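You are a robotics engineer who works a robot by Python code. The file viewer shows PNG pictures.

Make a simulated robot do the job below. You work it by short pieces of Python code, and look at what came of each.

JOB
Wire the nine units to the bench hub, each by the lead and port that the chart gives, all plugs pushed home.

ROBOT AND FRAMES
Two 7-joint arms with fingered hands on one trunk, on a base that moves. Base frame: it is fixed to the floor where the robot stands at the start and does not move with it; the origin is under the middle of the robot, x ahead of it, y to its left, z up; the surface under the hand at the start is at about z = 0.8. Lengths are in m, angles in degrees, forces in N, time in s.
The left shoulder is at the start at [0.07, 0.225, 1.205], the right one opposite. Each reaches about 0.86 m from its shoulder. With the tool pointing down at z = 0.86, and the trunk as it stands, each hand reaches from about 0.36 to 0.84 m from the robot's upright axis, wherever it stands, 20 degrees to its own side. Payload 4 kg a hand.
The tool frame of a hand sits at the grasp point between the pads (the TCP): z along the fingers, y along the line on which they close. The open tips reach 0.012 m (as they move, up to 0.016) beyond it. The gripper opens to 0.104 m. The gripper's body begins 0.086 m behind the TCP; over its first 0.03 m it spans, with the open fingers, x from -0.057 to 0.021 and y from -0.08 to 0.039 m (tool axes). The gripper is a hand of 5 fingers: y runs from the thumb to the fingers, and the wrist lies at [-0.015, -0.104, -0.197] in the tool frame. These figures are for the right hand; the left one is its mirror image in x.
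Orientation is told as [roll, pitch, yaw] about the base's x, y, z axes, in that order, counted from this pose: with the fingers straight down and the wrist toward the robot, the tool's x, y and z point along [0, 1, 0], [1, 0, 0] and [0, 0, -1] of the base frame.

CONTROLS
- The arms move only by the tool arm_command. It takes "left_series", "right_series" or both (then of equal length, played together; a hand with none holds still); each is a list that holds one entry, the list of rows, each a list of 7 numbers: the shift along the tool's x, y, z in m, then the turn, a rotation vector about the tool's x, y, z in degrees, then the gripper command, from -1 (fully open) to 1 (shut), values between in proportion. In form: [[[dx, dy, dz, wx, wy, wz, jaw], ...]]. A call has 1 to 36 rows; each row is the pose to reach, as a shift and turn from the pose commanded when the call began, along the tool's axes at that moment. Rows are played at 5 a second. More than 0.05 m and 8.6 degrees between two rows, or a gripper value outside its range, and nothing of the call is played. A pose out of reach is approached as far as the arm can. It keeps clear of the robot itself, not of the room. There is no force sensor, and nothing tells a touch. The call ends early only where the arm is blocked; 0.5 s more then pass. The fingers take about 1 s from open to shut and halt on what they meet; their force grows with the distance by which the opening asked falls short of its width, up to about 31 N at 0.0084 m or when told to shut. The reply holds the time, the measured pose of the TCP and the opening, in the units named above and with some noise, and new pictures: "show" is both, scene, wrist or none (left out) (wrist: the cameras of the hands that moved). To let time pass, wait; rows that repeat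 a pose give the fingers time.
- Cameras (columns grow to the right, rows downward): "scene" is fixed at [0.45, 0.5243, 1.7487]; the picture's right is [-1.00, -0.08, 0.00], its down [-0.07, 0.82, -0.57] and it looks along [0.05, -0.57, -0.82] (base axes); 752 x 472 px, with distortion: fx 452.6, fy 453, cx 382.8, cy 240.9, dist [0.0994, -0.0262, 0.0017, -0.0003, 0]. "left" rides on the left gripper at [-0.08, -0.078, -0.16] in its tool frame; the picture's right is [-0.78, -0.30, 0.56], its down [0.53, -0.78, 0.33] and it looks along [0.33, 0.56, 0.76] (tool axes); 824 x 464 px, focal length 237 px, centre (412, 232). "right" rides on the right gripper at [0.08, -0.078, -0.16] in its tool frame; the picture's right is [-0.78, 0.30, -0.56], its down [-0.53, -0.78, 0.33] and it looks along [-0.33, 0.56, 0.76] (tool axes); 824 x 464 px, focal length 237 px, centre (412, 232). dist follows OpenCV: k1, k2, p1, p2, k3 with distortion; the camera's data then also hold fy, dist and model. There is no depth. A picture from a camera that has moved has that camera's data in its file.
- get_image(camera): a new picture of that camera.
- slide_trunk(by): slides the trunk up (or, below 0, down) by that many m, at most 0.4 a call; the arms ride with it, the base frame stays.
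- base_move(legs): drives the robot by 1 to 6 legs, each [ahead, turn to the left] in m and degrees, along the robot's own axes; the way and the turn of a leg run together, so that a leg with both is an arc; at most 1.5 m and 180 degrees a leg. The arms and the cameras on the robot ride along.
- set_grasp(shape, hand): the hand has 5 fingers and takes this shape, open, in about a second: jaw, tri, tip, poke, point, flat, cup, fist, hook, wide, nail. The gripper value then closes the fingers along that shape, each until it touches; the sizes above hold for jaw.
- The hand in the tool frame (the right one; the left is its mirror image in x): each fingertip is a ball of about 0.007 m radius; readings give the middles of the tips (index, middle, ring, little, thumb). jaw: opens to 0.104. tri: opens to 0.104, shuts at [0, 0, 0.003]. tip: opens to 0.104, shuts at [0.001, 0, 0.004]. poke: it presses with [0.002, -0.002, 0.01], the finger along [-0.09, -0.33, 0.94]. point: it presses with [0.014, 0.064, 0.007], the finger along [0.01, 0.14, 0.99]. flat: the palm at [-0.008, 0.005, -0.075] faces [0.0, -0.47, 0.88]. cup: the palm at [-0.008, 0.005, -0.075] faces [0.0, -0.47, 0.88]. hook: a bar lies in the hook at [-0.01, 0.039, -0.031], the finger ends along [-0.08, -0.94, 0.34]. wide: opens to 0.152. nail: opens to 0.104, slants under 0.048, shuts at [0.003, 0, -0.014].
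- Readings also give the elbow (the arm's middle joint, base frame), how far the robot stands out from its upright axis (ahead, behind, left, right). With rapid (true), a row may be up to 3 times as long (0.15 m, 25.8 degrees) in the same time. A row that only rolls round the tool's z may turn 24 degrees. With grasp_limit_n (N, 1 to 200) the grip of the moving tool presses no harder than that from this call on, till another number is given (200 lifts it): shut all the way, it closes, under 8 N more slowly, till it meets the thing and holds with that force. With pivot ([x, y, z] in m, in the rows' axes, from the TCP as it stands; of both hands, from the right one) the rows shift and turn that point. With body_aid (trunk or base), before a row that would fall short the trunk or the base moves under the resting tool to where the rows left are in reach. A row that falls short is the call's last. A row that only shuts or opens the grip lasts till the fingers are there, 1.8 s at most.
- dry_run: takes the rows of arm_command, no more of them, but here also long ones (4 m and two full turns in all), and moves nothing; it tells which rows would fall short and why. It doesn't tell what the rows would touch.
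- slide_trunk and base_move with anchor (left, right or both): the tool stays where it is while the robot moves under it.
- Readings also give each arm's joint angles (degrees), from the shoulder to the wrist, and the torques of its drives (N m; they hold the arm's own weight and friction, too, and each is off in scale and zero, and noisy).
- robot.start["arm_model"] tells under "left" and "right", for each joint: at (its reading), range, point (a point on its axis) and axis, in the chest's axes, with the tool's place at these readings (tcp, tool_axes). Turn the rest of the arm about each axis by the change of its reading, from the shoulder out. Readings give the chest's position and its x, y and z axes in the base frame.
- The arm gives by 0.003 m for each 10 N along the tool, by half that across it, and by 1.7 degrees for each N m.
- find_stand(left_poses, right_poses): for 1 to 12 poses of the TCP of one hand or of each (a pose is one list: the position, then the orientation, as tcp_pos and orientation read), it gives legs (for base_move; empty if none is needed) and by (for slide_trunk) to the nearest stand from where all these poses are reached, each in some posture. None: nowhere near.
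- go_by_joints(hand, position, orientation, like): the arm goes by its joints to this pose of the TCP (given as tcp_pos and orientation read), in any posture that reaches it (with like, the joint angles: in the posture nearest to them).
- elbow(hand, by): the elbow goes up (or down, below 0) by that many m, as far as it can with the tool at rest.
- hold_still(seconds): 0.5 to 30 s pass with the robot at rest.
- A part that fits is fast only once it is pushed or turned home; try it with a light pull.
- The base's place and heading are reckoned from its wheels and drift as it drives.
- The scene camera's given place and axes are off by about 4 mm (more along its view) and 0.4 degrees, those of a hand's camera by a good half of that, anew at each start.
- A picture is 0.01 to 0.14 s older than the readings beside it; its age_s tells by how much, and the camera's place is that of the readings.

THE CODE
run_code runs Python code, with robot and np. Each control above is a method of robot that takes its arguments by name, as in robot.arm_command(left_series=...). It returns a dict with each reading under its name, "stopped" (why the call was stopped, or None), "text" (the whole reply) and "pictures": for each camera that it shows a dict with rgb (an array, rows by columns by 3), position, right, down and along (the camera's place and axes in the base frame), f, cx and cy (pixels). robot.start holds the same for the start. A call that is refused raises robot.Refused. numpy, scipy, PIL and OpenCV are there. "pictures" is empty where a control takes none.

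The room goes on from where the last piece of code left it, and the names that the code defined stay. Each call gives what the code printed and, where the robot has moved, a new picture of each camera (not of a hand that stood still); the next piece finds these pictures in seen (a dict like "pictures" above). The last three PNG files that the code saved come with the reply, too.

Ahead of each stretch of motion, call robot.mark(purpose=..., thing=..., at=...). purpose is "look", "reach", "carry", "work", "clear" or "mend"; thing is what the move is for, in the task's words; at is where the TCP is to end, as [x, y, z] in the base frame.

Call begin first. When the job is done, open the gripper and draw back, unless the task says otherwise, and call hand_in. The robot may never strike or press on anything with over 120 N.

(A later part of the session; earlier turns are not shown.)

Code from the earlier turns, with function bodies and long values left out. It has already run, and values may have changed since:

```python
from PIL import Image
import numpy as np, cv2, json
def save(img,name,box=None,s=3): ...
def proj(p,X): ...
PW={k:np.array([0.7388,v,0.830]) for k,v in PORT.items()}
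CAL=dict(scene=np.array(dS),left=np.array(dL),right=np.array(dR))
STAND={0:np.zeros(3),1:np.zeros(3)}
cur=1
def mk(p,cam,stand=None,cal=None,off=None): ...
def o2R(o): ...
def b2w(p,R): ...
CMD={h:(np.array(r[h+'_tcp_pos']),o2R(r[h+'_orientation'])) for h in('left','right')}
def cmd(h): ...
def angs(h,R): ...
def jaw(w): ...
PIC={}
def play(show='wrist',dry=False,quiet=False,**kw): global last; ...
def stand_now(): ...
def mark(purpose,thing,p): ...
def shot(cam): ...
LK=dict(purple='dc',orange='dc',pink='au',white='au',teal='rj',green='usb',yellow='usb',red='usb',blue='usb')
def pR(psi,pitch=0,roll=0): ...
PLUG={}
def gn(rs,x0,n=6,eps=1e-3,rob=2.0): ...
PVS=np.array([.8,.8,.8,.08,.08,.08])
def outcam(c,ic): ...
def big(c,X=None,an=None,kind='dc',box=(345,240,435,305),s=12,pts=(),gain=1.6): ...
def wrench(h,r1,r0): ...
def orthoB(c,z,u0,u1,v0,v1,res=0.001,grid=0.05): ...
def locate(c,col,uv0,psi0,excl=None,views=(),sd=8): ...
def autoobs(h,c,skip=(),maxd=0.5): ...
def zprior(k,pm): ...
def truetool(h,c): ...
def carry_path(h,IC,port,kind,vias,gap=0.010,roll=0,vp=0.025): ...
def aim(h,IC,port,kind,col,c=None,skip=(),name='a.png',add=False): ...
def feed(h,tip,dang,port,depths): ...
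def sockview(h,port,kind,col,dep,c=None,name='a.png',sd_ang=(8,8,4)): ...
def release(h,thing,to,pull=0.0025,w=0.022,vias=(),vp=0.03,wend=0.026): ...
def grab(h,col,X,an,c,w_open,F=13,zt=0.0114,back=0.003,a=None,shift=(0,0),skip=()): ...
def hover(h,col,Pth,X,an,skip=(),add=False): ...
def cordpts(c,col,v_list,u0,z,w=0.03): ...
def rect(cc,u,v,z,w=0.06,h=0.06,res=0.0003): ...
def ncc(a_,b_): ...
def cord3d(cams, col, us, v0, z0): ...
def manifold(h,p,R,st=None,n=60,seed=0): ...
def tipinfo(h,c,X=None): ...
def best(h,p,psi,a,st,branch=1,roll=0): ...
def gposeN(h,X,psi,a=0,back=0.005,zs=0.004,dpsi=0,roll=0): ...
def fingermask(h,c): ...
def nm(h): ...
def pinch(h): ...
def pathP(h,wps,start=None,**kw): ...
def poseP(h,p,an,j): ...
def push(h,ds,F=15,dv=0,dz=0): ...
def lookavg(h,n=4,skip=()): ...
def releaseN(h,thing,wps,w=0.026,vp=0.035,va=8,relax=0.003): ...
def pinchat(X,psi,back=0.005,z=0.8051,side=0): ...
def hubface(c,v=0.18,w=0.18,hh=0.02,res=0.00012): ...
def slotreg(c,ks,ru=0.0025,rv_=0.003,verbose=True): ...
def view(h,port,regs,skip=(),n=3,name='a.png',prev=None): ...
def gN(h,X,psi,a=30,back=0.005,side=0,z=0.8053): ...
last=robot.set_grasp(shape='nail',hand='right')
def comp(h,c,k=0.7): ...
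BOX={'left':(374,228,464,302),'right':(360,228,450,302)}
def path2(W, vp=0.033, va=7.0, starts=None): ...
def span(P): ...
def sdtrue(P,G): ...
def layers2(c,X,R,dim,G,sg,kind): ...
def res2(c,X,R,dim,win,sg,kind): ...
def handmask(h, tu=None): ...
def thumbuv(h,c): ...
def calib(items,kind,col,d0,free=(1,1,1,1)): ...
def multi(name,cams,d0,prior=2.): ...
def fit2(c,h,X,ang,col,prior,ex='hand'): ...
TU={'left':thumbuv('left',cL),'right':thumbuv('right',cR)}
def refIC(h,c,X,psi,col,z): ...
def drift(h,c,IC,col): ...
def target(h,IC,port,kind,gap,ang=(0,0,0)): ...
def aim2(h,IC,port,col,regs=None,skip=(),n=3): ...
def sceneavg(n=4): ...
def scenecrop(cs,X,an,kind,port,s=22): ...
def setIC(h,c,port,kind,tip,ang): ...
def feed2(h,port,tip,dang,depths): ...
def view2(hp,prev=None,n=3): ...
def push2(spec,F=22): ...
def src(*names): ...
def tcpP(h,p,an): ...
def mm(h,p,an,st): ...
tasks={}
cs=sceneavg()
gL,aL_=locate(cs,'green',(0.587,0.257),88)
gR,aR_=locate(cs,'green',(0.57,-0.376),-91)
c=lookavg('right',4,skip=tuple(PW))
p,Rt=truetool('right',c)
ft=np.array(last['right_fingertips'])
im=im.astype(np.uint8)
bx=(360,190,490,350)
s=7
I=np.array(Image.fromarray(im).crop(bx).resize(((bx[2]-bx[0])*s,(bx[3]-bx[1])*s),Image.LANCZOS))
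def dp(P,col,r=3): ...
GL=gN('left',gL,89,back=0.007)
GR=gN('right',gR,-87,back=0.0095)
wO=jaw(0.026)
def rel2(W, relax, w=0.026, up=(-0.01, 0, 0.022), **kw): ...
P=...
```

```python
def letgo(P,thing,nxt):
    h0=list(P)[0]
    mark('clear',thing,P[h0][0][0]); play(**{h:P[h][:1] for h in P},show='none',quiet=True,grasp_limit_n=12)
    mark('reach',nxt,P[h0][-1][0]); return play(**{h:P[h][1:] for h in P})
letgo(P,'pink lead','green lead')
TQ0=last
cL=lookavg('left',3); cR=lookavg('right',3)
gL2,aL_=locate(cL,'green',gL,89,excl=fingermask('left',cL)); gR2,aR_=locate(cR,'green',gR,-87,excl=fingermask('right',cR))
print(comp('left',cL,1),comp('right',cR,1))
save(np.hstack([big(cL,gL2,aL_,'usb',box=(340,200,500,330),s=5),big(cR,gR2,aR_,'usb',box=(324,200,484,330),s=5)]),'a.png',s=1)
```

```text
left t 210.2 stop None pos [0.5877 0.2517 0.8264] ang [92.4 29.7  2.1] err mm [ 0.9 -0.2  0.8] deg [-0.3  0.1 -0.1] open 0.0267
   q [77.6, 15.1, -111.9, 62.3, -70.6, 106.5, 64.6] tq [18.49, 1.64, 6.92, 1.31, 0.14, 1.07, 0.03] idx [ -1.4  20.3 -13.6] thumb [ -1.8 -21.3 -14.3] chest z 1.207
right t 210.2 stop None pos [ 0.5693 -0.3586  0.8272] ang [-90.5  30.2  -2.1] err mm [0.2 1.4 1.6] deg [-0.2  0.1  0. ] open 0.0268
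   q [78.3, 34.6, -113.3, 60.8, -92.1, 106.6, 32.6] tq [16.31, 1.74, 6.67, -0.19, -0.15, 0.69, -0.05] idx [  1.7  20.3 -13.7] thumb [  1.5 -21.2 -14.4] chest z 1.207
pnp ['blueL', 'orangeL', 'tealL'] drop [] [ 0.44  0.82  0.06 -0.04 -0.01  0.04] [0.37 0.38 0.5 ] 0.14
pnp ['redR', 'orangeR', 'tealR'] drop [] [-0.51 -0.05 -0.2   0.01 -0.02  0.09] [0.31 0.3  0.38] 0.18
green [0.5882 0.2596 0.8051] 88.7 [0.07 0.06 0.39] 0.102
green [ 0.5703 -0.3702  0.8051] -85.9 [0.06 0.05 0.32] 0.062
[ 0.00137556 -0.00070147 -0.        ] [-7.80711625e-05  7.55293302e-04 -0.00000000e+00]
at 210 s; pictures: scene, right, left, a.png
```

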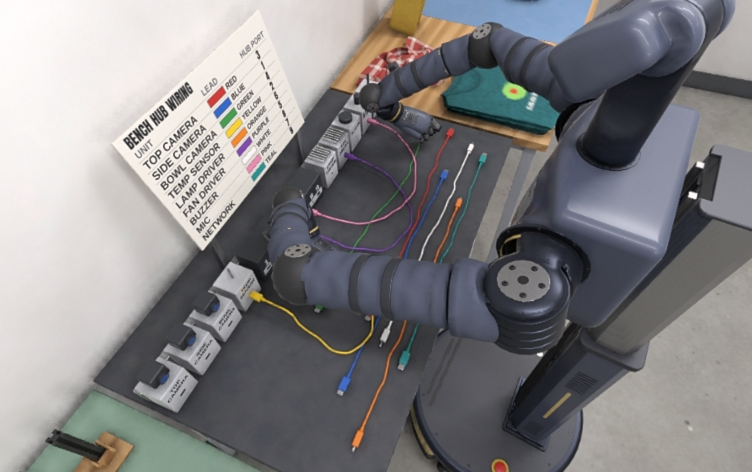

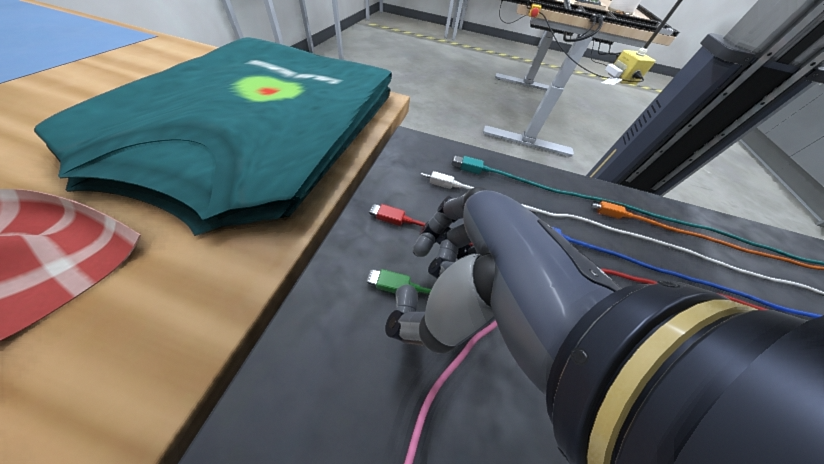

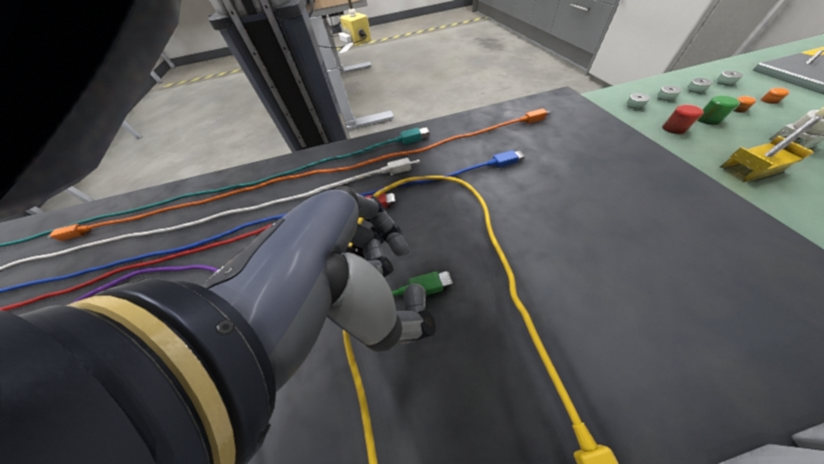

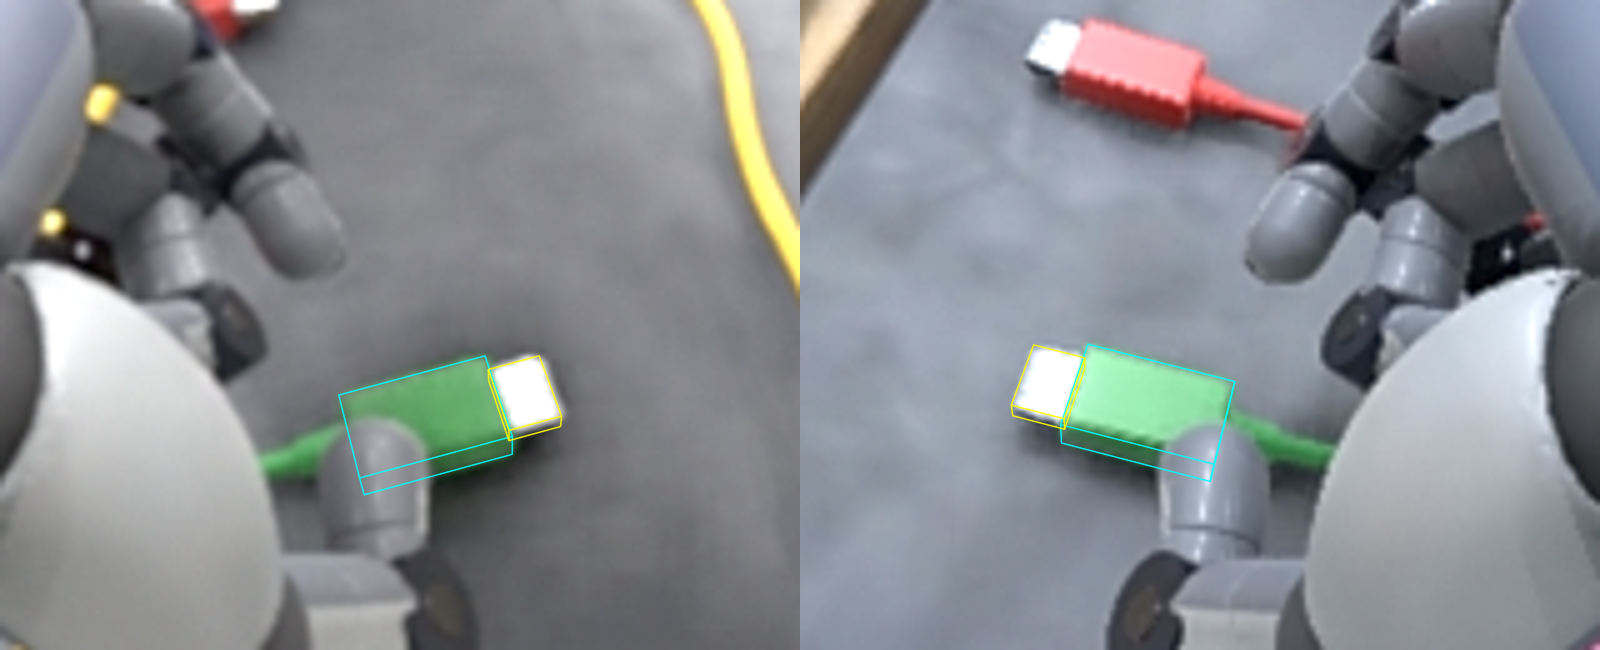

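```python
gL,gR=gL2,gR2; psL,psR=aL_[0],aR_[0]
GL=gN('left',gL,psL,back=0.007); GR=gN('right',gR,psR,back=0.009)
P=path2({'left':[(GL[0]+comp('left',cL),GL[1],wO)],'right':[(GR[0]+comp('right',cR),GR[1],wO)]},vp=0.014)
mark('reach','green lead',P['left'][-1][0]); play(**P)
def tipsrel(h,c,X,psi):
    p,Rt=truetool(h,c); ft=np.array(last[h+'_fingertips']); I,T=p+Rt@ft[0],p+Rt@ft[4]
    print(h,'index',np.round(pR(psi).T@(I-X)*1e3,1),'thumb',np.round(pR(psi).T@(T-X)*1e3,1),'force',wrench(h,last,TQ0)[0])
cL=lookavg('left',3); cR=lookavg('right',3)
gL2,aL_=locate(cL,'green',gL,psL,excl=fingermask('left',cL)); gR2,aR_=locate(cR,'green',gR,psR,excl=fingermask('right',cR))
tipsrel('left',cL,gL2,aL_[0]); tipsrel('right',cR,gR2,aR_[0])
save(np.hstack([big(cL,gL2,aL_,'usb',box=BOX['left'],s=8),big(cR,gR2,aR_,'usb',box=BOX['right'],s=8)]),'a.png',s=1)
```

```text
left t 211.5 stop None pos [0.5898 0.2559 0.7941] ang [92.4 29.7  1.9] err mm [ 1.5 -1.3  2.5] deg [-0.3 -0.1  0.2] open 0.027
   q [74.2, 13.0, -113.0, 56.2, -72.5, 104.7, 60.9] tq [16.23, 2.21, 4.37, 1.96, 0.04, 0.34, -0.08] idx [ -1.4  20.3 -13.6] thumb [ -3.2 -21.8 -15.8] chest z 1.2071
right t 211.5 stop None pos [ 0.5701 -0.3649  0.7949] ang [-89.4  30.1  -1.9] err mm [0.8 0.9 3.3] deg [-0.1 -0.1  0. ] open 0.027
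   q [74.7, 32.5, -113.9, 55.7, -93.6, 103.0, 30.0] tq [12.97, 2.9, 4.71, 0.03, 0.16, 0.16, -0.16] idx [  1.7  20.3 -13.7] thumb [  3.2 -21.1 -15.3] chest z 1.2071
pnp ['blueL', 'orangeL', 'tealL'] drop [] [-0.38  0.58 -0.31 -0.01 -0.03  0.04] [0.36 0.37 0.48] 0.14
pnp ['redR', 'orangeR', 'tealR'] drop ['blueR'] [-0.8  -0.51  0.48  0.02 -0.06  0.05] [0.29 0.28 0.36] 0.15
green [0.5882 0.2603 0.8051] 88.1 [0.05 0.04 0.25] 0.063
green [ 0.5702 -0.3701  0.8051] -85.0 [0.04 0.04 0.23] 0.054
left index [-9.8 18.8  2.6] thumb [ -6.1 -23.2   4. ] force [ 1.8 -1.8  7.1]
right index [-10.4 -20.2   2.2] thumb [-6.8 21.1  3. ] force [2.4 2.  7. ]
at 211 s; pictures: scene, right, left, a.png
```

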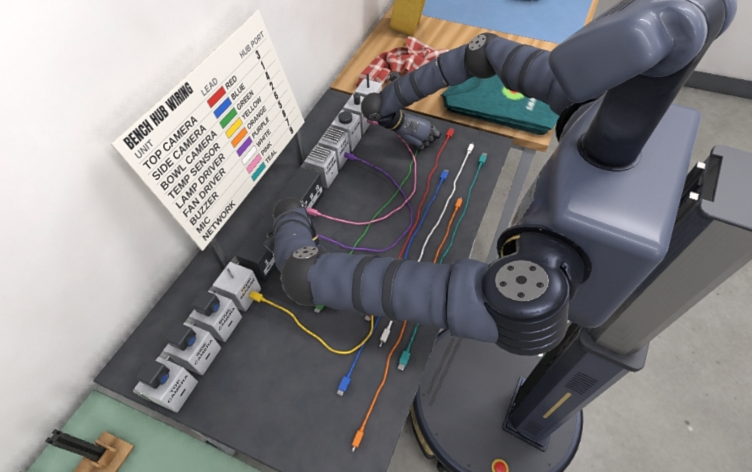

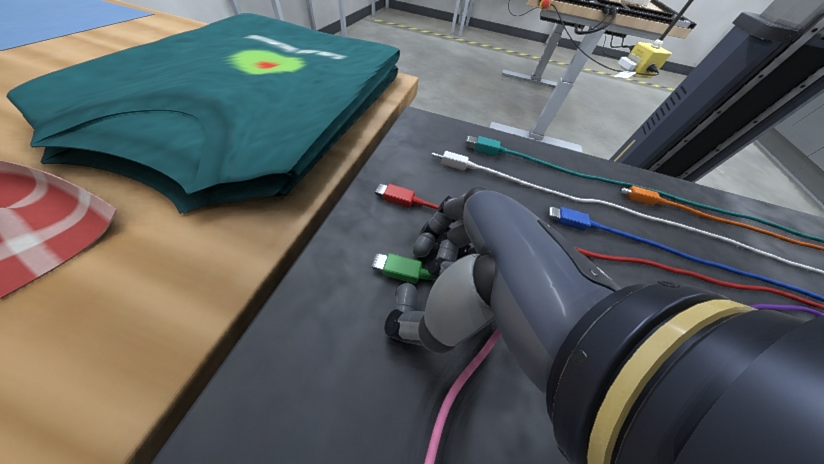

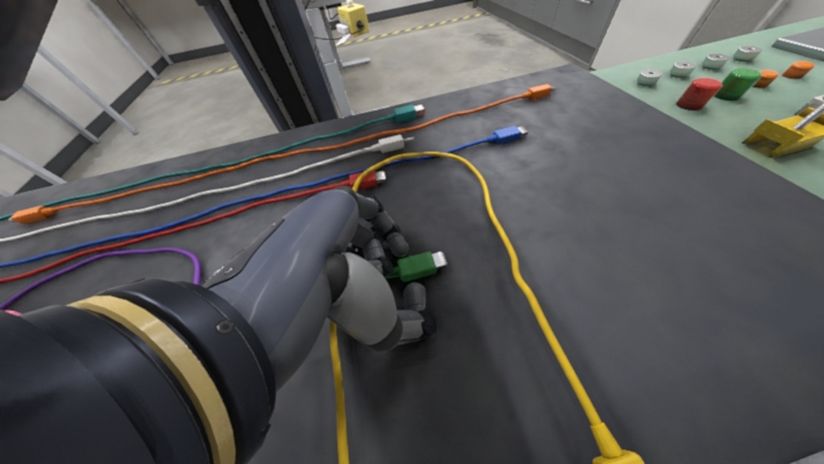

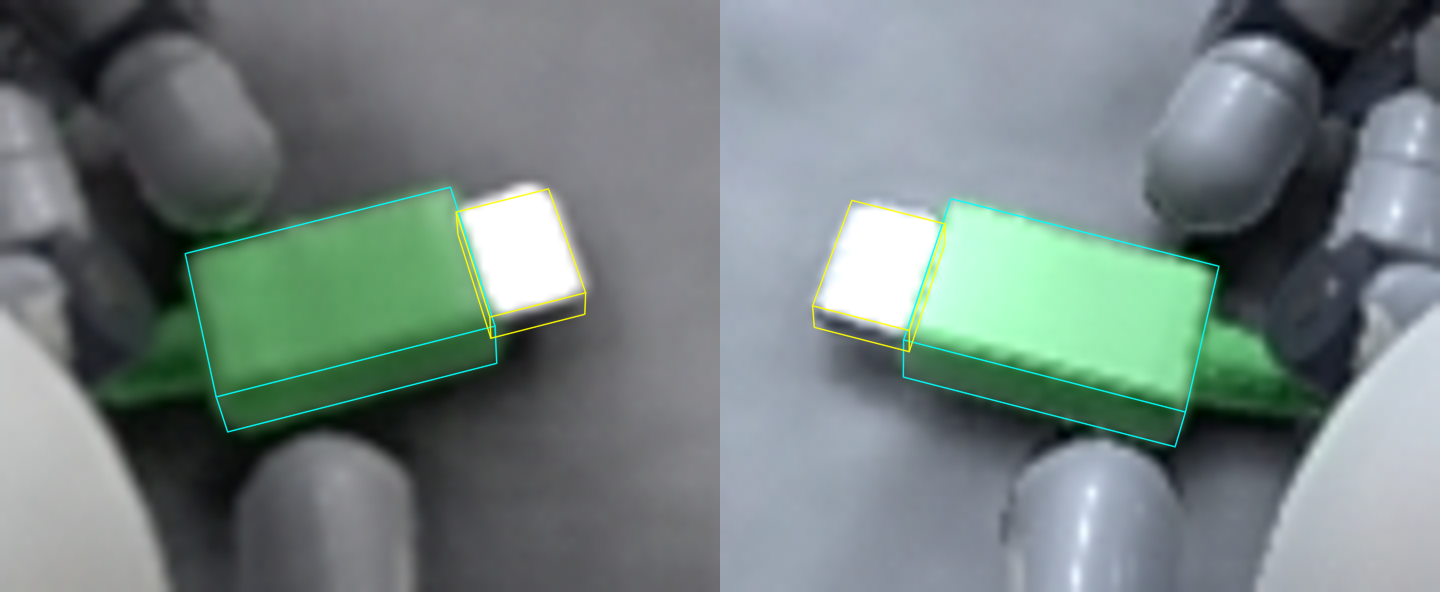

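```python
gL,gR=gL2,gR2; psL,psR=aL_[0],aR_[0]
pl,Rl=cmd('left'); pr,Rr=cmd('right')
play(left=[(pl+[-0.0012,0,0],Rl,1)]*2,right=[(pr,Rr,1)]*2,grasp_limit_n=12)
def grabbed(col,XL,pL_,XR,pR_,z):
    out={}; ims=[]
    for h,X,ps in(('left',XL,pL_),('right',XR,pR_)):
        if X is None: continue
        c=lookavg(h,3); TU[h]=thumbuv(h,c); IC=refIC(h,c,X,ps,col,z); Xp,ap=outcam(c,IC); tipsrel(h,c,Xp,ap[0]); out[h]=IC
        print('   free',[np.round(v,4) for v in fit2(c,h,Xp,ap,col,[3,2,0.5,10,10,8])[:2]],'opening',last[h+'_opening'])
        ims.append(np.vstack([big(c,box=BOX[h],s=8),big(c,Xp,ap,LK[col],box=BOX[h],s=8)]))
    save(np.hstack(ims),'a.png',s=1); return out
ICs=grabbed('green',gL,psL,gR,psR,0.8051)
```

```text
left t 212.4 stop None pos [0.5881 0.2552 0.7941] ang [92.5 29.6  1.8] err mm [ 1.  -2.   2.5] deg [-0.4 -0.2  0.3] open 0.0115
   q [74.3, 13.3, -112.9, 56.9, -72.5, 104.6, 61.3] tq [15.46, 1.24, 5.09, 1.81, 0.29, 0.49, -0.16] idx [ -3.   11.7 -13.1] thumb [ -3.3 -16.4 -15. ] chest z 1.2069
right t 212.4 stop None pos [ 0.5702 -0.365   0.7952] ang [-89.4  30.1  -1.8] err mm [1.  0.8 3.6] deg [-0.1 -0.2  0. ] open 0.0115
   q [74.8, 32.5, -113.8, 55.8, -93.6, 103.0, 30.0] tq [13.02, 2.34, 4.53, 0.22, 0.57, 0.13, -0.2] idx [  3.5  12.4 -12.4] thumb [  3.7 -16.  -15.3] chest z 1.2069
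pnp ['blueL', 'orangeL', 'tealL'] drop [] [ 0.68  0.03  0.41 -0.02 -0.    0.05] [0.36 0.36 0.47] 0.13
left [0.5911 0.2594 0.8051] 86.0 0.067 in tool [-7.4 -2.8 -7.7]
left index [-8.1 13.6  3. ] thumb [ -5.6 -14.4   3.9] force [ 2.5 -0.8  6.5]
   free [array([0.5923, 0.2592, 0.8074]), array([85.4585,  0.6697, -3.7218])] opening 0.0115
pnp ['redR', 'orangeR', 'tealR'] drop ['blueR'] [-0.77 -0.2   0.6   0.01 -0.06  0.05] [0.29 0.28 0.36] 0.14
right [ 0.5726 -0.3702  0.8051] -83.4 0.064 in tool [ 8.7 -2.8 -7.9]
right index [ -8.3 -14.3   1.8] thumb [-6.6 14.1  3.5] force [3.  0.8 7.3]
   free [array([ 0.5731, -0.3701,  0.806 ]), array([-81.5523,   3.769 ,   1.2705])] opening 0.0115
at 212 s; pictures: scene, right, left, a.png
```

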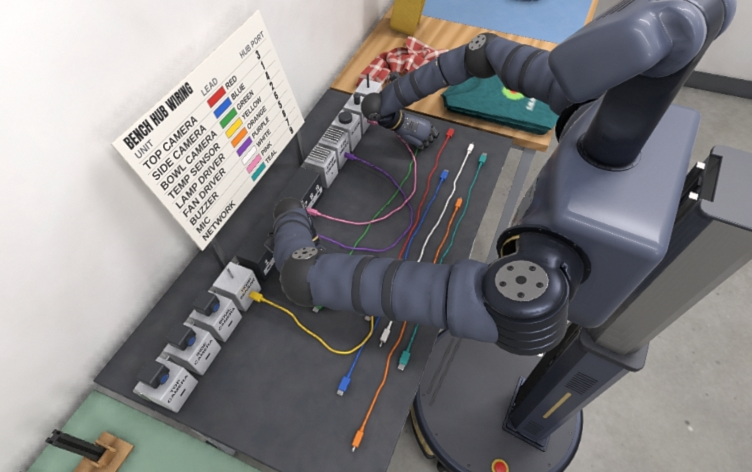

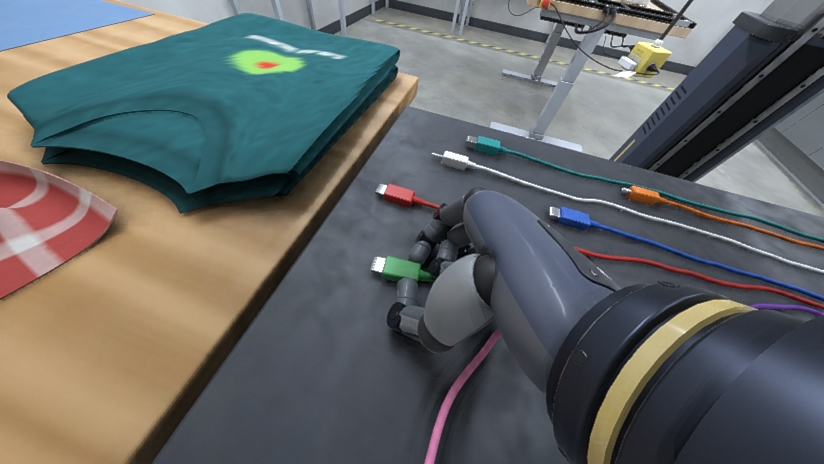

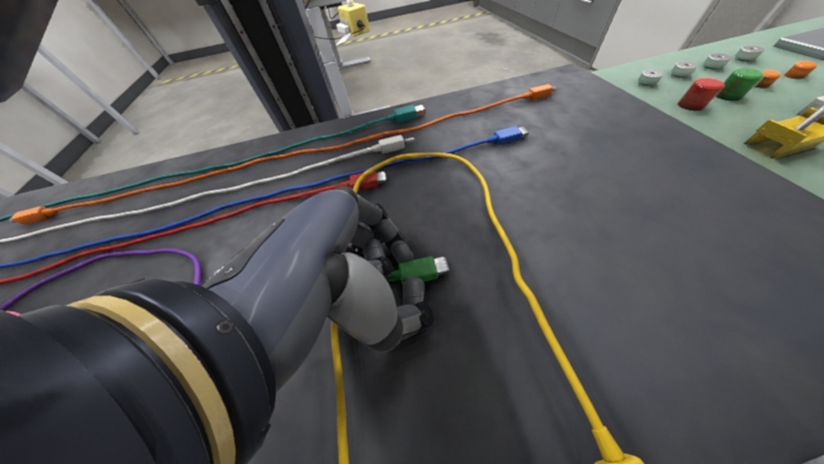

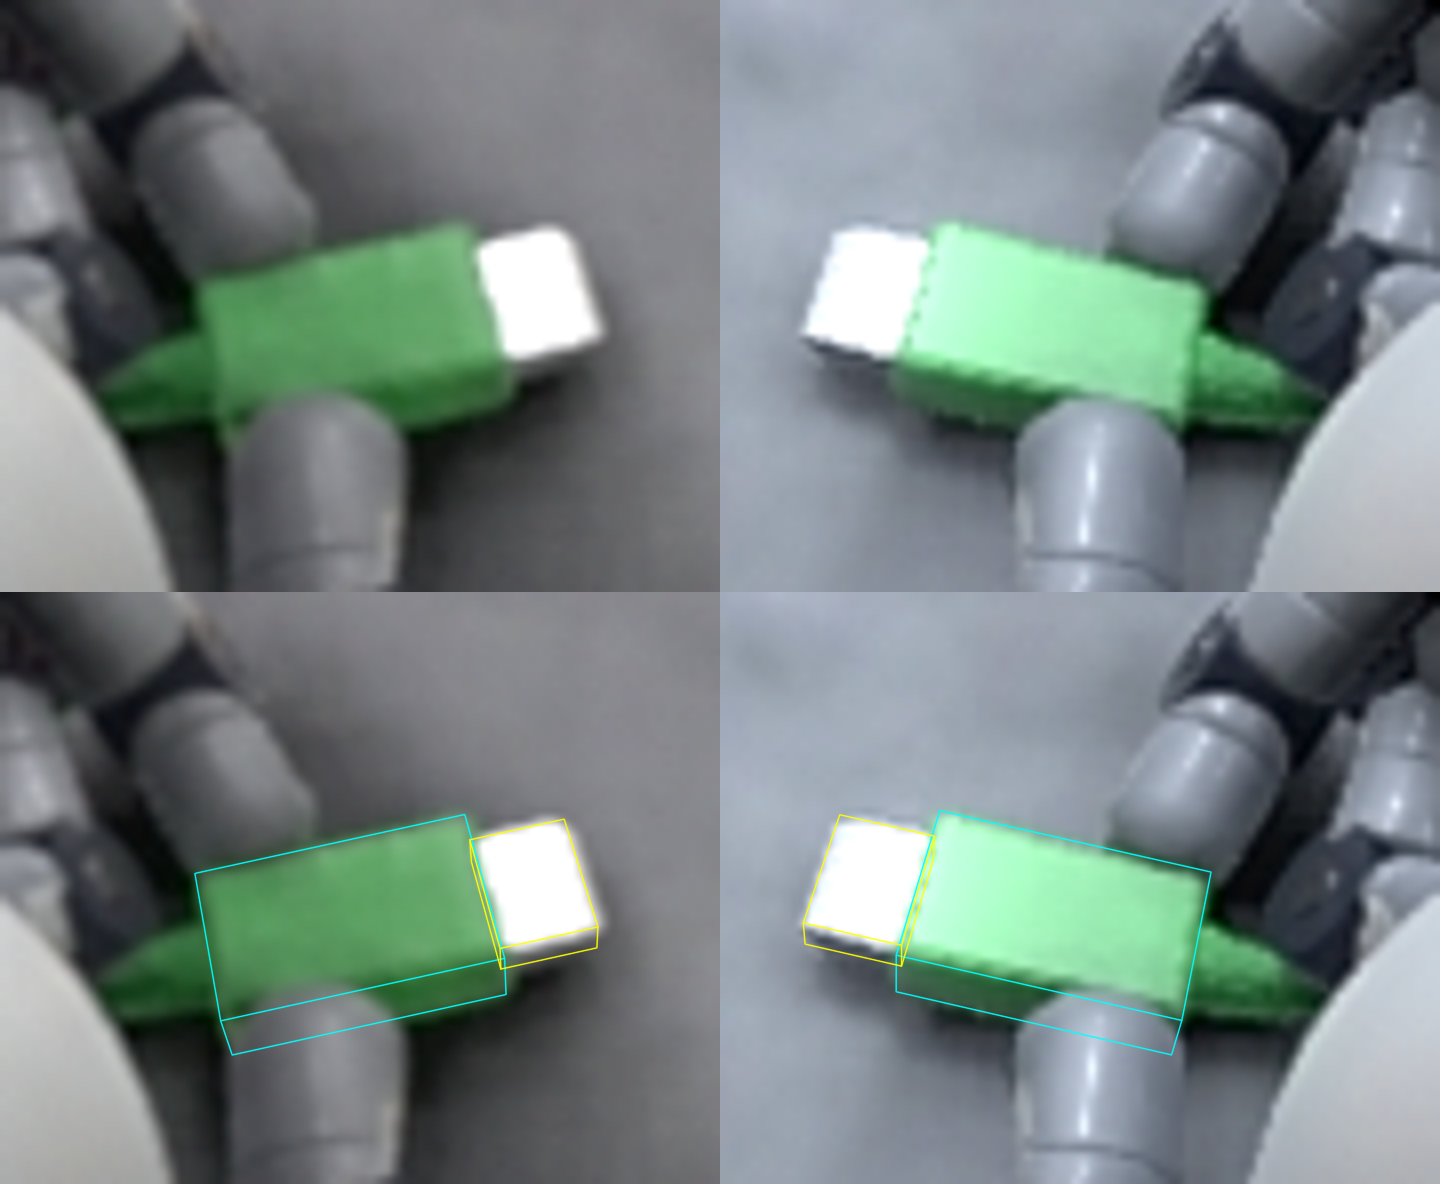

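```python
pl,pr=pinch('left'),pinch('right'); aL=tuple(angs('left',cmd('left')[1])); aR=tuple(angs('right',cmd('right')[1]))
P=path2({'left':[(pl+[0,-0.001,0.02],aL,1),((0.565,0.250,0.860),(90,30,2),1),((0.505,0.252,0.872),(84,30,2),1)],
         'right':[(pr+[0,0.001,0.02],aR,1),((0.52,-0.355,0.868),(-93,30,-2),1),((0.37,-0.338,0.885),(-100,30,-2),1)]},vp=0.024)
print(span(P)); d=play(**P,dry=True)
s0=stand_now()
for hd in(8,12,16,20):
    st=(s0[0],s0[1],hd,s0[3]); print(hd,[(v,mm('left',*gN('left',(0.46,v),90),st)[0]) for v in(0.08,0.12,0.16,0.2,0.24)],{k:mm(*tasks[k],st)[0] for k in('p1','p3','p4')})
if 'every row' in d['text']:
    mark('carry','green lead',P['right'][-1][0]); play(**P,grasp_limit_n=14); PLUG['greenL']['moved']=PLUG['greenR']['moved']=True
```

```text
[0.612 0.61  0.608 0.607 0.606 0.605 0.604 0.604 0.604 0.604 0.605 0.605]
12 rows: every row is in reach
left fingertips at the last pose, as now bent (base frame): [[0.55, 0.086, 0.872], [0.554, 0.055, 0.895], [0.549, 0.037, 0.893], [0.545, 0.025, 0.894], [0.575, 0.074, 0.872]]
right fingertips at the last pose, as now bent (base frame): [[0.236, -0.433, 0.885], [0.264, -0.417, 0.908], [0.275, -0.402, 0.907], [0.282, -0.392, 0.907], [0.261, -0.447, 0.886]]
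8 [(0.08, -1), (0.12, 7.2), (0.16, 13.7), (0.2, 17.3), (0.24, 18.6)] {'p1': -1, 'p3': 7.2, 'p4': 13.6}
12 [(0.08, -1), (0.12, 1.7), (0.16, 8.5), (0.2, 14.5), (0.24, 16.6)] {'p1': -1, 'p3': 13.6, 'p4': 17.2}
16 [(0.08, -1), (0.12, -1), (0.16, 3.3), (0.2, 9.6), (0.24, 14.4)] {'p1': 5.2, 'p3': 16.6, 'p4': 17.5}
20 [(0.08, -1), (0.12, -1), (0.16, -1), (0.2, 4.4), (0.24, 10.2)] {'p1': 13.1, 'p3': 16.9, 'p4': 17.7}
left t 215.2 stop None pos [0.5047 0.2566 0.8595] ang [84.3 30.1  1.8] err mm [-0.3 -0.6  1.2] deg [ 0.1 -0.2  0.3] open 0.0085
   q [85.2, 21.6, -117.4, 91.5, -67.5, 100.2, 76.7] tq [16.39, 1.98, 7.84, 1.89, 0.26, 0.99, -0.08] idx [ -3.7  10.9 -13.6] thumb [ -3.  -15.1 -15.1] chest z 1.2068
right t 215.2 stop None pos [ 0.3685 -0.3421  0.872 ] ang [-99.8  29.9  -1.8] err mm [-0.1  0.8  0.7] deg [ 0.1 -0.2  0.2] open 0.0093
   q [86.4, 64.4, -119.2, 112.1, -86.8, 105.2, 64.1] tq [9.37, 0.54, 7.26, 1.35, 0.6, 0.65, -0.03] idx [  3.5  12.4 -12.4] thumb [  3.5 -14.  -14.5] chest z 1.2068
at 215 s; pictures: scene, right, left
```

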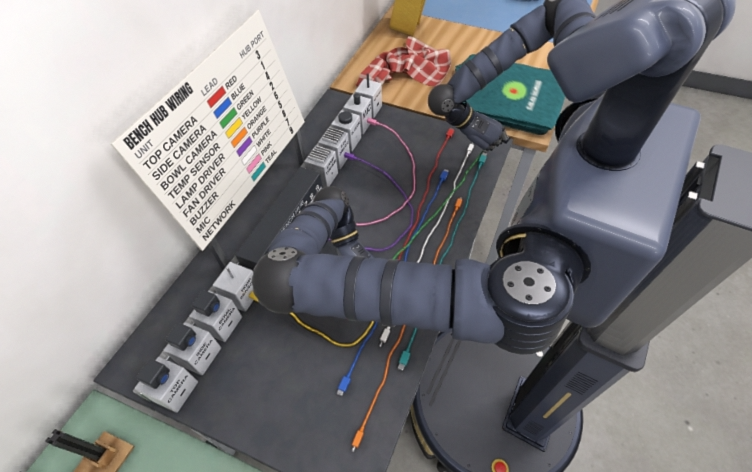

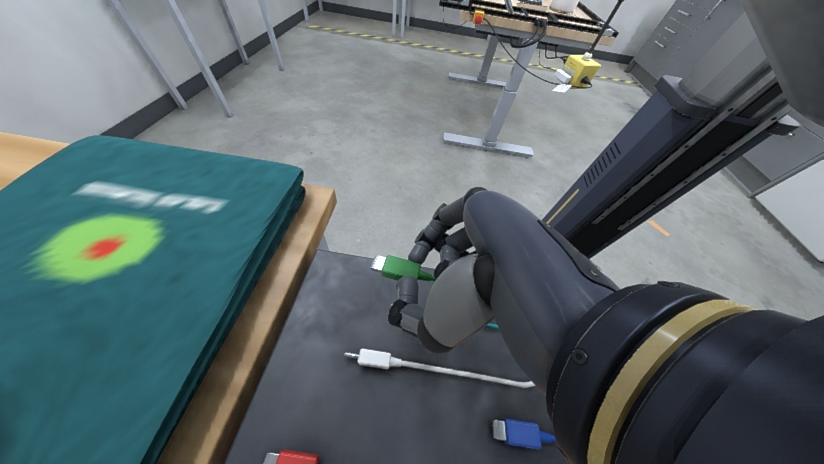

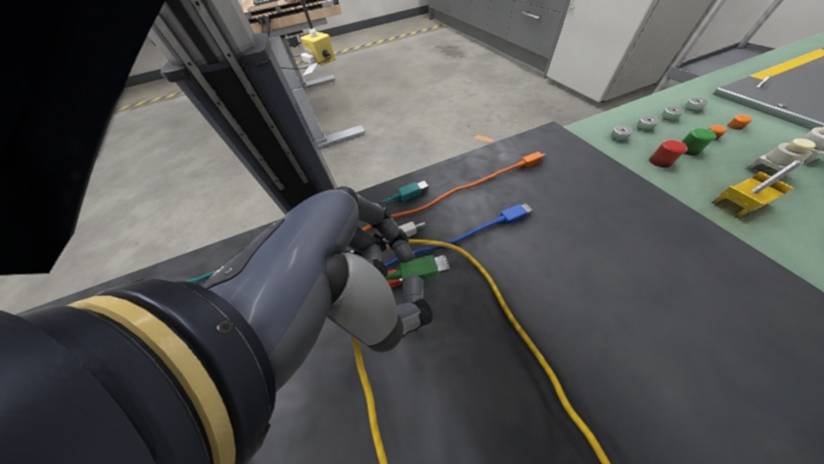

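```python
def chk(col,hs=('left','right')):
    ims=[]; O={}
    for h in hs:
        c=lookavg(h,3); TU[h]=thumbuv(h,c); print(h,'opening',last[h+'_opening']); o=drift(h,c,ICs[h],col); Xp,ap=outcam(c,ICs[h]); tipsrel(h,c,Xp,ap[0]); O[h]=(c,o)
        ims.append(np.vstack([big(c,box=BOX[h],s=8),big(c,Xp,ap,LK[col],box=BOX[h],s=8)]))
    save(np.hstack(ims),'a.png',s=1); return O
O=chk('green')
```

```text
pnp ['blueL', 'orangeL', 'tealL'] drop [] [-0.03 -0.49 -0.03  0.02 -0.    0.02] [0.35 0.34 0.48] 0.08
left opening 0.0085
   shift [ 0.8  0.7 -0. ] turn [ 2.1  0.  -0. ] [0.2 0.  0. ] 0.092
   shift [ 0.9  0.7 -0. ] turn [-1.6  7.9 -0. ] [0.5 0.9 0. ] 0.1
   shift [0.8 0.7 0.1] turn [-1.4  7.4 -2.4] [0.5 0.9 1.2] 0.1
left index [-7.6 12.8  3.7] thumb [ -6.  -13.2   3.8] force [1.3 0.7 0.9]
pnp ['blueR'] drop [] [-0.31 -1.05  1.06  0.04 -0.02 -0.  ] [0.37 0.53 0.59] 0.04
right opening 0.0093
   shift [ 0.4 -0.3 -0. ] turn [-3.  0.  0.] [0.2 0.  0. ] 0.067
   shift [ 0.6 -1.3 -1.8] turn [-1.2  3.5  0. ] [0.4 0.8 0. ] 0.062
   shift [ 0.5 -0.6 -0.4] turn [-0.9  3.8  4.6] [0.4 0.7 0.6] 0.061
right index [ -8.3 -14.3   1.8] thumb [-6.6 12.1  2.8] force [ 4.5 -2.7  1.7]
at 215 s; pictures: a.png
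```

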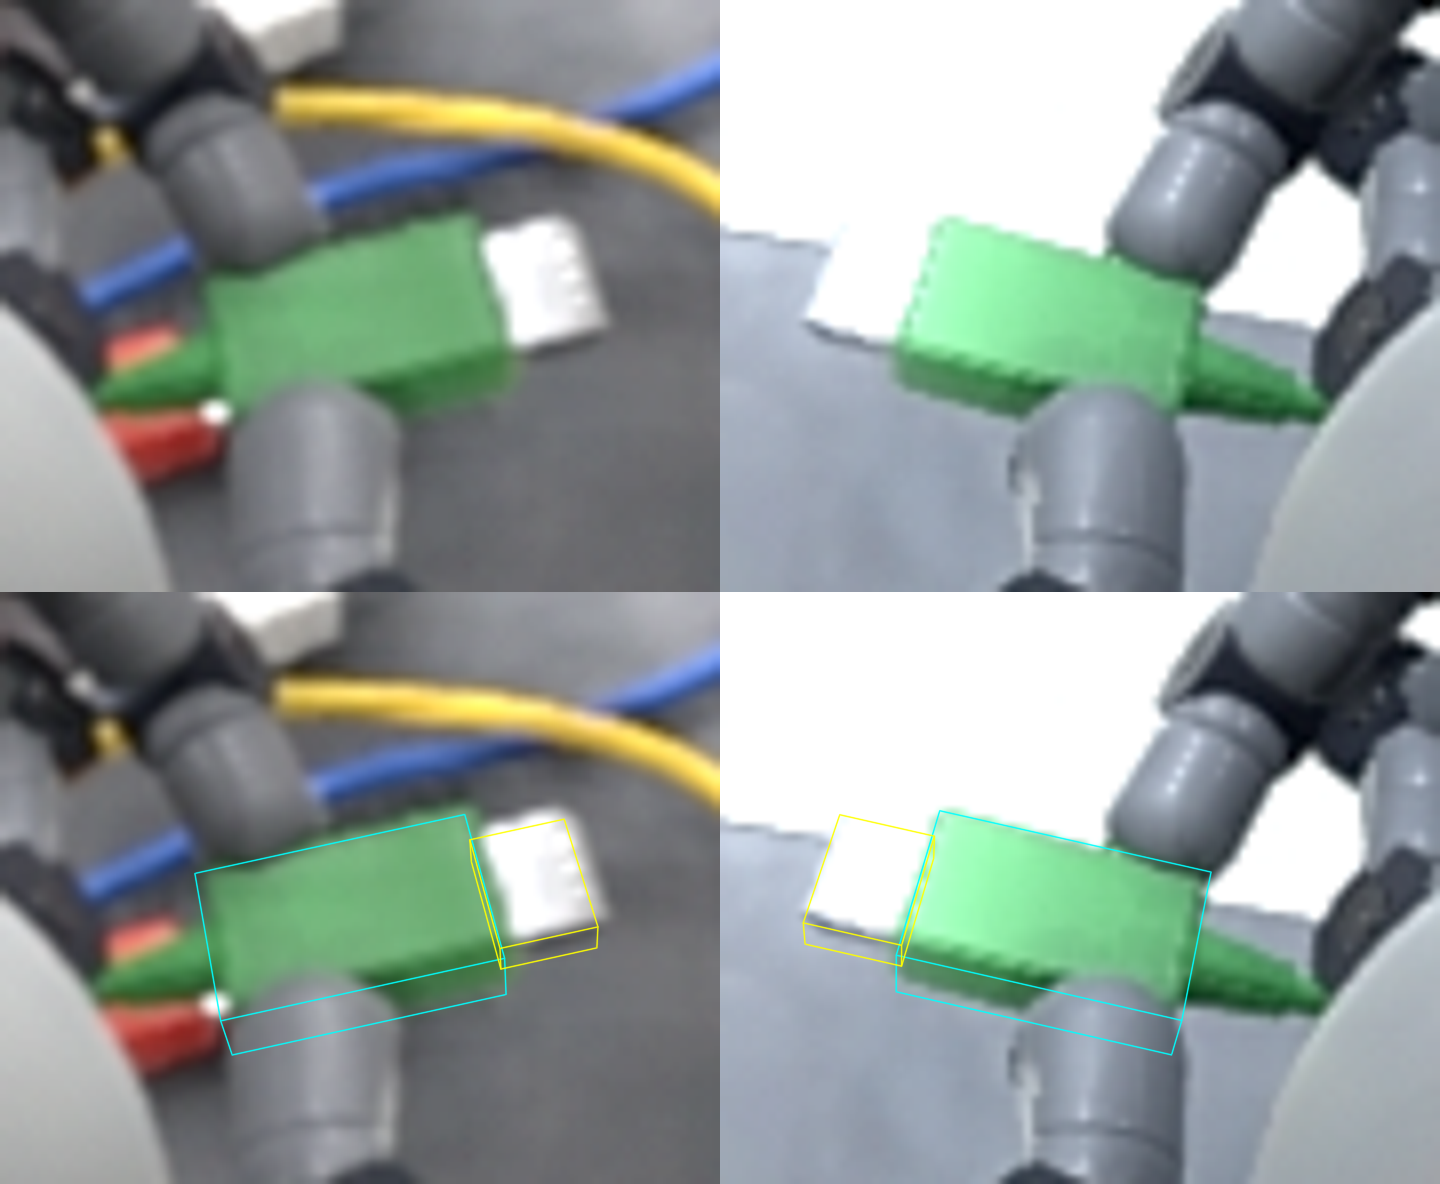

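```python
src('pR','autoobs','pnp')
P=path2({'left':[((0.55,0.235,0.885),(68,30,2),1),((0.605,0.225,0.890),(35,30,2),1)],
         'right':[((0.385,-0.305,0.95),(-88,30,-2),1),((0.46,-0.215,0.985),(-58,30,-2),1)]},vp=0.035)
print(span(P)); d=play(**P,dry=True); print(last['text'][:1500])
```

```text
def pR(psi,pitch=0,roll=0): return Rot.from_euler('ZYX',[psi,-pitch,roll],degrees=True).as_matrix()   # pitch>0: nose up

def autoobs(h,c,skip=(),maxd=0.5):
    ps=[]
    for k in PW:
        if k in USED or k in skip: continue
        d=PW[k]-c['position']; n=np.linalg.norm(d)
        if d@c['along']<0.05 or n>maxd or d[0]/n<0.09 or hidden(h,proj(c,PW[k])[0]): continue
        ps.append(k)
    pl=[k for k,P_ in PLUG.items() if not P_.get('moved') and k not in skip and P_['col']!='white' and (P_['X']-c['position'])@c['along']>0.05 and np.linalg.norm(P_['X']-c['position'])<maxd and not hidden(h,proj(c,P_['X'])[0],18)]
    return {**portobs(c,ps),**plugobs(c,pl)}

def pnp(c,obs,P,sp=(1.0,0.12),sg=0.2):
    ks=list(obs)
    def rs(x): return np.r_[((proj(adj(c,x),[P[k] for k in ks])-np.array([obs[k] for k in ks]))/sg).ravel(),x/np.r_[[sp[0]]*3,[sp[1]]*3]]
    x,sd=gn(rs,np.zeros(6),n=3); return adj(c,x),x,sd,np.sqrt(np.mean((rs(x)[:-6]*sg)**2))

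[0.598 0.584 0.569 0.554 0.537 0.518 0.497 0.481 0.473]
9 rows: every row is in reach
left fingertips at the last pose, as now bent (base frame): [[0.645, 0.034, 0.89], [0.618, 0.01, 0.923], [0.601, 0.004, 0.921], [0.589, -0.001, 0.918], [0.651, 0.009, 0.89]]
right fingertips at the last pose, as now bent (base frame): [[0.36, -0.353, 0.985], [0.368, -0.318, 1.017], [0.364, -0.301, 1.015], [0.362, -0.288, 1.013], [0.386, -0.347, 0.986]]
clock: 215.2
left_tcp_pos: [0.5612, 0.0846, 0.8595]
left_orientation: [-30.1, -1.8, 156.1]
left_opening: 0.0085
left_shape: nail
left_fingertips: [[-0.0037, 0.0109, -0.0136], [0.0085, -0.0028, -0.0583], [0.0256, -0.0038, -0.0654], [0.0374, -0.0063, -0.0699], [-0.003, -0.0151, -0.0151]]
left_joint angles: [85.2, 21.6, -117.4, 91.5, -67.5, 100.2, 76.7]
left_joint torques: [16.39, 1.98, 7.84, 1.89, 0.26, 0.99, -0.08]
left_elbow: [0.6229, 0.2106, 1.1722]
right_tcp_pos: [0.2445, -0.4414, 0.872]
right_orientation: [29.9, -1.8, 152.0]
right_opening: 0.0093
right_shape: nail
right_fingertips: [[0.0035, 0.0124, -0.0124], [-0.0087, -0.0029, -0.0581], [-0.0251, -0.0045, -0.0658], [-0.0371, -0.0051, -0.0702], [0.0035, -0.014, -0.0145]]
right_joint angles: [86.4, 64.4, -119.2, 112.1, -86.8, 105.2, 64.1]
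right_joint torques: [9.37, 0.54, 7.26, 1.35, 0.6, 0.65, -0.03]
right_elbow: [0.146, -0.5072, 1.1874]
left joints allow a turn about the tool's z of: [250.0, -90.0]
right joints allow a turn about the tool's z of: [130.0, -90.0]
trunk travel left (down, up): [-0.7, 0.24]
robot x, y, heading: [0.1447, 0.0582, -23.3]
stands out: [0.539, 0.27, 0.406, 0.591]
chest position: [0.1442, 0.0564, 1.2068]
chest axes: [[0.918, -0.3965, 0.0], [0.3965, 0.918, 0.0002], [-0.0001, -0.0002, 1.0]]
at 215 s; pictures: scene
```

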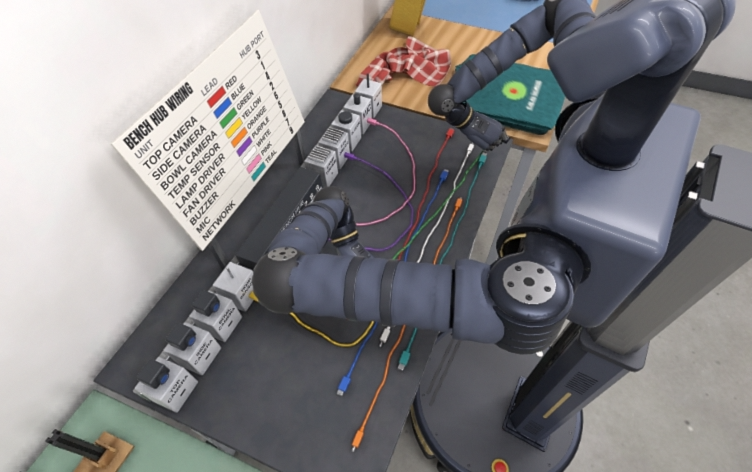

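```python
P=path2({'left':[((0.55,0.235,0.885),(62,30,2),1),((0.61,0.225,0.890),(25,30,2),1)],
         'right':[((0.385,-0.305,0.95),(-88,30,-2),1),((0.46,-0.215,0.985),(-55,30,-2),1)]},vp=0.035)
mark('carry','green lead',P['right'][-1][0]); play(**P,show='none',quiet=True)
def turn(deg,ahead=0.,**kw):
    global last,cur
    old=cur; last=robot.base_move(legs=[[ahead,deg]],**kw); PIC.update(last['pictures']); cur=max(STAND)+1; STAND[cur]=STAND[old].copy()
    for h in('left','right'): CMD[h]=(np.array(last[h+'_tcp_pos']),o2R(last[h+'_orientation']))
    print('stopped',last['stopped'],np.round(stand_now(),4)); [print(h,np.round(pinch(h),4),np.round(angs(h,cmd(h)[1]),1),last[h+'_joint angles']) for h in('left','right')]
print(CMD['left'][0],last['left_tcp_pos'])
if not last['stopped']:
    robot.mark(purpose='carry',thing='green lead',at=b2w(np.array([0.56,-0.03,0.97]),np.eye(3))[0].round(3).tolist()); turn(24)
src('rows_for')
```

```text
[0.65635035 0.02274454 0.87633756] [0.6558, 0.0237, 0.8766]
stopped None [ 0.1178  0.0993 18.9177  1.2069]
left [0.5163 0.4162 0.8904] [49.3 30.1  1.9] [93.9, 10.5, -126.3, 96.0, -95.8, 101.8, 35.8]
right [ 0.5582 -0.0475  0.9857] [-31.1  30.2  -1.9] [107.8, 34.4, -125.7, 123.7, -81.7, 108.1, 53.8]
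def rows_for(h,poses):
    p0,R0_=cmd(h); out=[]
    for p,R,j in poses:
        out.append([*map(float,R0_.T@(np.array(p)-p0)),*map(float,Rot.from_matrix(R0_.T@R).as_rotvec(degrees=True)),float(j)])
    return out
at 220 s; pictures: scene, right, left
```

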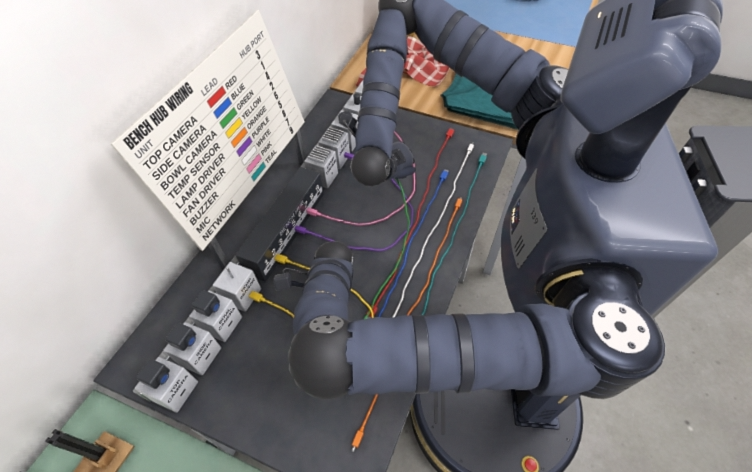

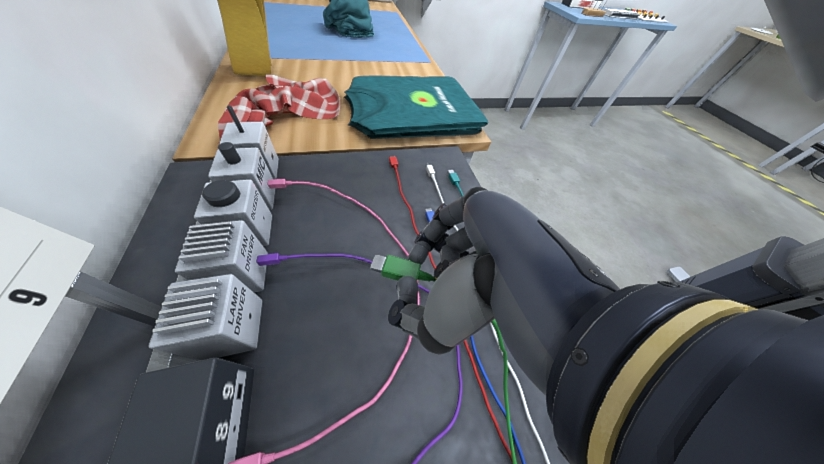

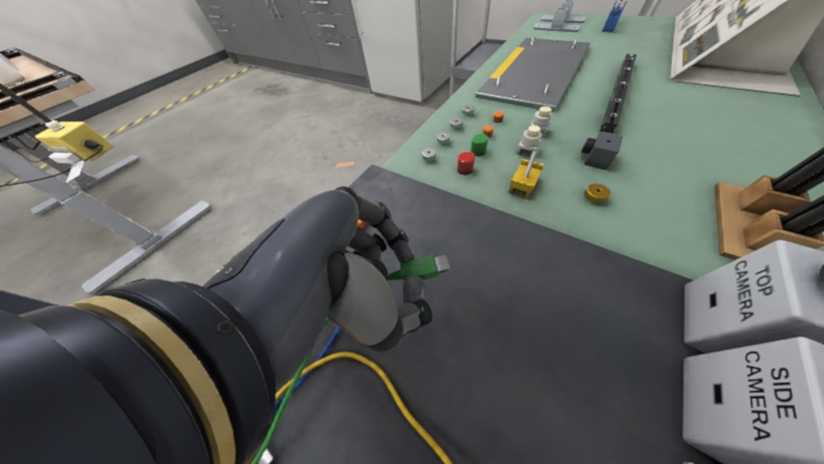

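```python
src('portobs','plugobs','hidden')
for h in('left','right'):
    c0=shot(h); o=autoobs(h,c0); P_={**PW,**{k:v['X'] for k,v in PLUG.items()}}
    print(h,{k:np.round(o[k]-proj(c0,P_[k])[0],2).tolist() for k in o})
```

```text
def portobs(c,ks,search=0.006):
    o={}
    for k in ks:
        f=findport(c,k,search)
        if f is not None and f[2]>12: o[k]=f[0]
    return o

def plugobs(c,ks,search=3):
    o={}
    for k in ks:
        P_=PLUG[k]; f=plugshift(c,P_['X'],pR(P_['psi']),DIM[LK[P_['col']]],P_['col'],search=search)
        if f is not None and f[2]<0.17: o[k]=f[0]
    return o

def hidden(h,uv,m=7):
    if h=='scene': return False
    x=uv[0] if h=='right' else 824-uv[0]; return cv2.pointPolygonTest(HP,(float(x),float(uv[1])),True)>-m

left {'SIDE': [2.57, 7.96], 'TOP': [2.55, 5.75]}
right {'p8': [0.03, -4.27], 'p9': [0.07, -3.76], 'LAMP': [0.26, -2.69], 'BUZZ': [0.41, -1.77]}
at 220 s; pictures: none, as the robot has not moved
```

```python
def regstand(views):
    # views: [(hand, picture, obs)]; fits the offset of the present stand
    P_={**PW,**{k:v['X'] for k,v in PLUG.items()}}; s0=STAND[cur].copy()
    def rs(x):
        r=[(x[:3]-s0)/[10,10,1.5]]
        for i,(h,p,o) in enumerate(views):
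            d=x[3+6*i:9+6*i]; c=mk(p,h,cal=CAL[h]+d,off=x[:3]); r+=[d/PVS]
            if o: r+=[((proj(c,[P_[k] for k in o])-np.array([o[k] for k in o]))/0.2).ravel()]
        return np.concatenate(r)
    x,sd=gn(rs,np.r_[s0,np.zeros(6*len(views))],n=5); STAND[cur]=x[:3].copy()
    for i,(h,p,o) in enumerate(views):
        c=mk(p,h,cal=CAL[h]+x[3+6*i:9+6*i]); print(h,np.round(x[3+6*i:9+6*i],2),{k:np.round(o[k]-proj(c,P_[k])[0],2).tolist() for k in o})
    print('stand',np.round(x[:3],2),np.round(sd[:3],2))
RV=[]
for it in range(2):
    RV=[]
    for h in('left','right'):
        c0=shot(h); RV.append((h,PIC[h],autoobs(h,c0)))
    regstand(RV)
print(PVS,np.round(stand_now(),4)); O=chk('green')
```

```text
left [ 0.29 -0.54 -0.2   0.    0.   -0.04] {'SIDE': [-0.05, 0.0], 'TOP': [0.04, 0.02]}
right [ 0.01 -0.32  0.32  0.01  0.02  0.01] {'p8': [0.0, 0.0], 'p9': [-0.02, -0.01], 'LAMP': [0.04, 0.08], 'BUZZ': [-0.03, -0.06]}
stand [-1.92  2.   -0.08] [0.71 1.01 0.08]
left [ 0.29 -0.53 -0.19  0.    0.   -0.03] {'SIDE': [-0.04, 0.01], 'TOP': [0.03, 0.02]}
right [ 0.01 -0.34  0.31  0.01  0.01  0.01] {'p8': [0.01, 0.0], 'p9': [-0.02, -0.01], 'LAMP': [0.04, 0.07], 'BUZZ': [-0.02, -0.05]}
stand [-1.94  2.05 -0.08] [0.71 1.01 0.08]
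[0.8  0.8  0.8  0.08 0.08 0.08] [ 0.1172  0.1013 19.0986  1.2069]
pnp ['SIDE', 'TOP'] drop [] [ 0.3  -0.56 -0.2   0.    0.   -0.03] [0.47 0.36 0.4 ] 0.04
left opening 0.0085
   shift [ 1.1  0.4 -0. ] turn [3. 0. 0.] [0.2 0.  0. ] 0.067
   shift [ 1.3  1.3 -1.6] turn [-1.2  8.8  0. ] [0.5 1.  0. ] 0.053
   shift [ 1.3  1.3 -1.5] turn [-1.4  9.1  2.1] [0.5 1.  1.7] 0.053
left index [-7.6 12.8  3.7] thumb [ -6.  -13.2   3.8] force [-0.9 -0.   0.1]
pnp ['p8', 'p9', 'LAMP', 'BUZZ'] drop [] [ 0.   -0.34  0.35  0.01  0.01  0.01] [0.36 0.4  0.36] 0.04
right opening 0.0093
   shift [ 0.4 -0.4 -0. ] turn [-3.5  0.   0. ] [0.2 0.  0. ] 0.06
   shift [ 0.5 -0.5 -0.3] turn [-1.4  4.6  0. ] [0.4 0.7 0. ] 0.056
   shift [ 0.5 -0.4 -0.1] turn [-1.4  4.6  3.1] [0.4 0.7 0.8] 0.056
right index [ -8.3 -14.3   1.9] thumb [-6.6 12.1  2.7] force [ 3.1 -1.2 -0.9]
at 220 s; pictures: a.png
```

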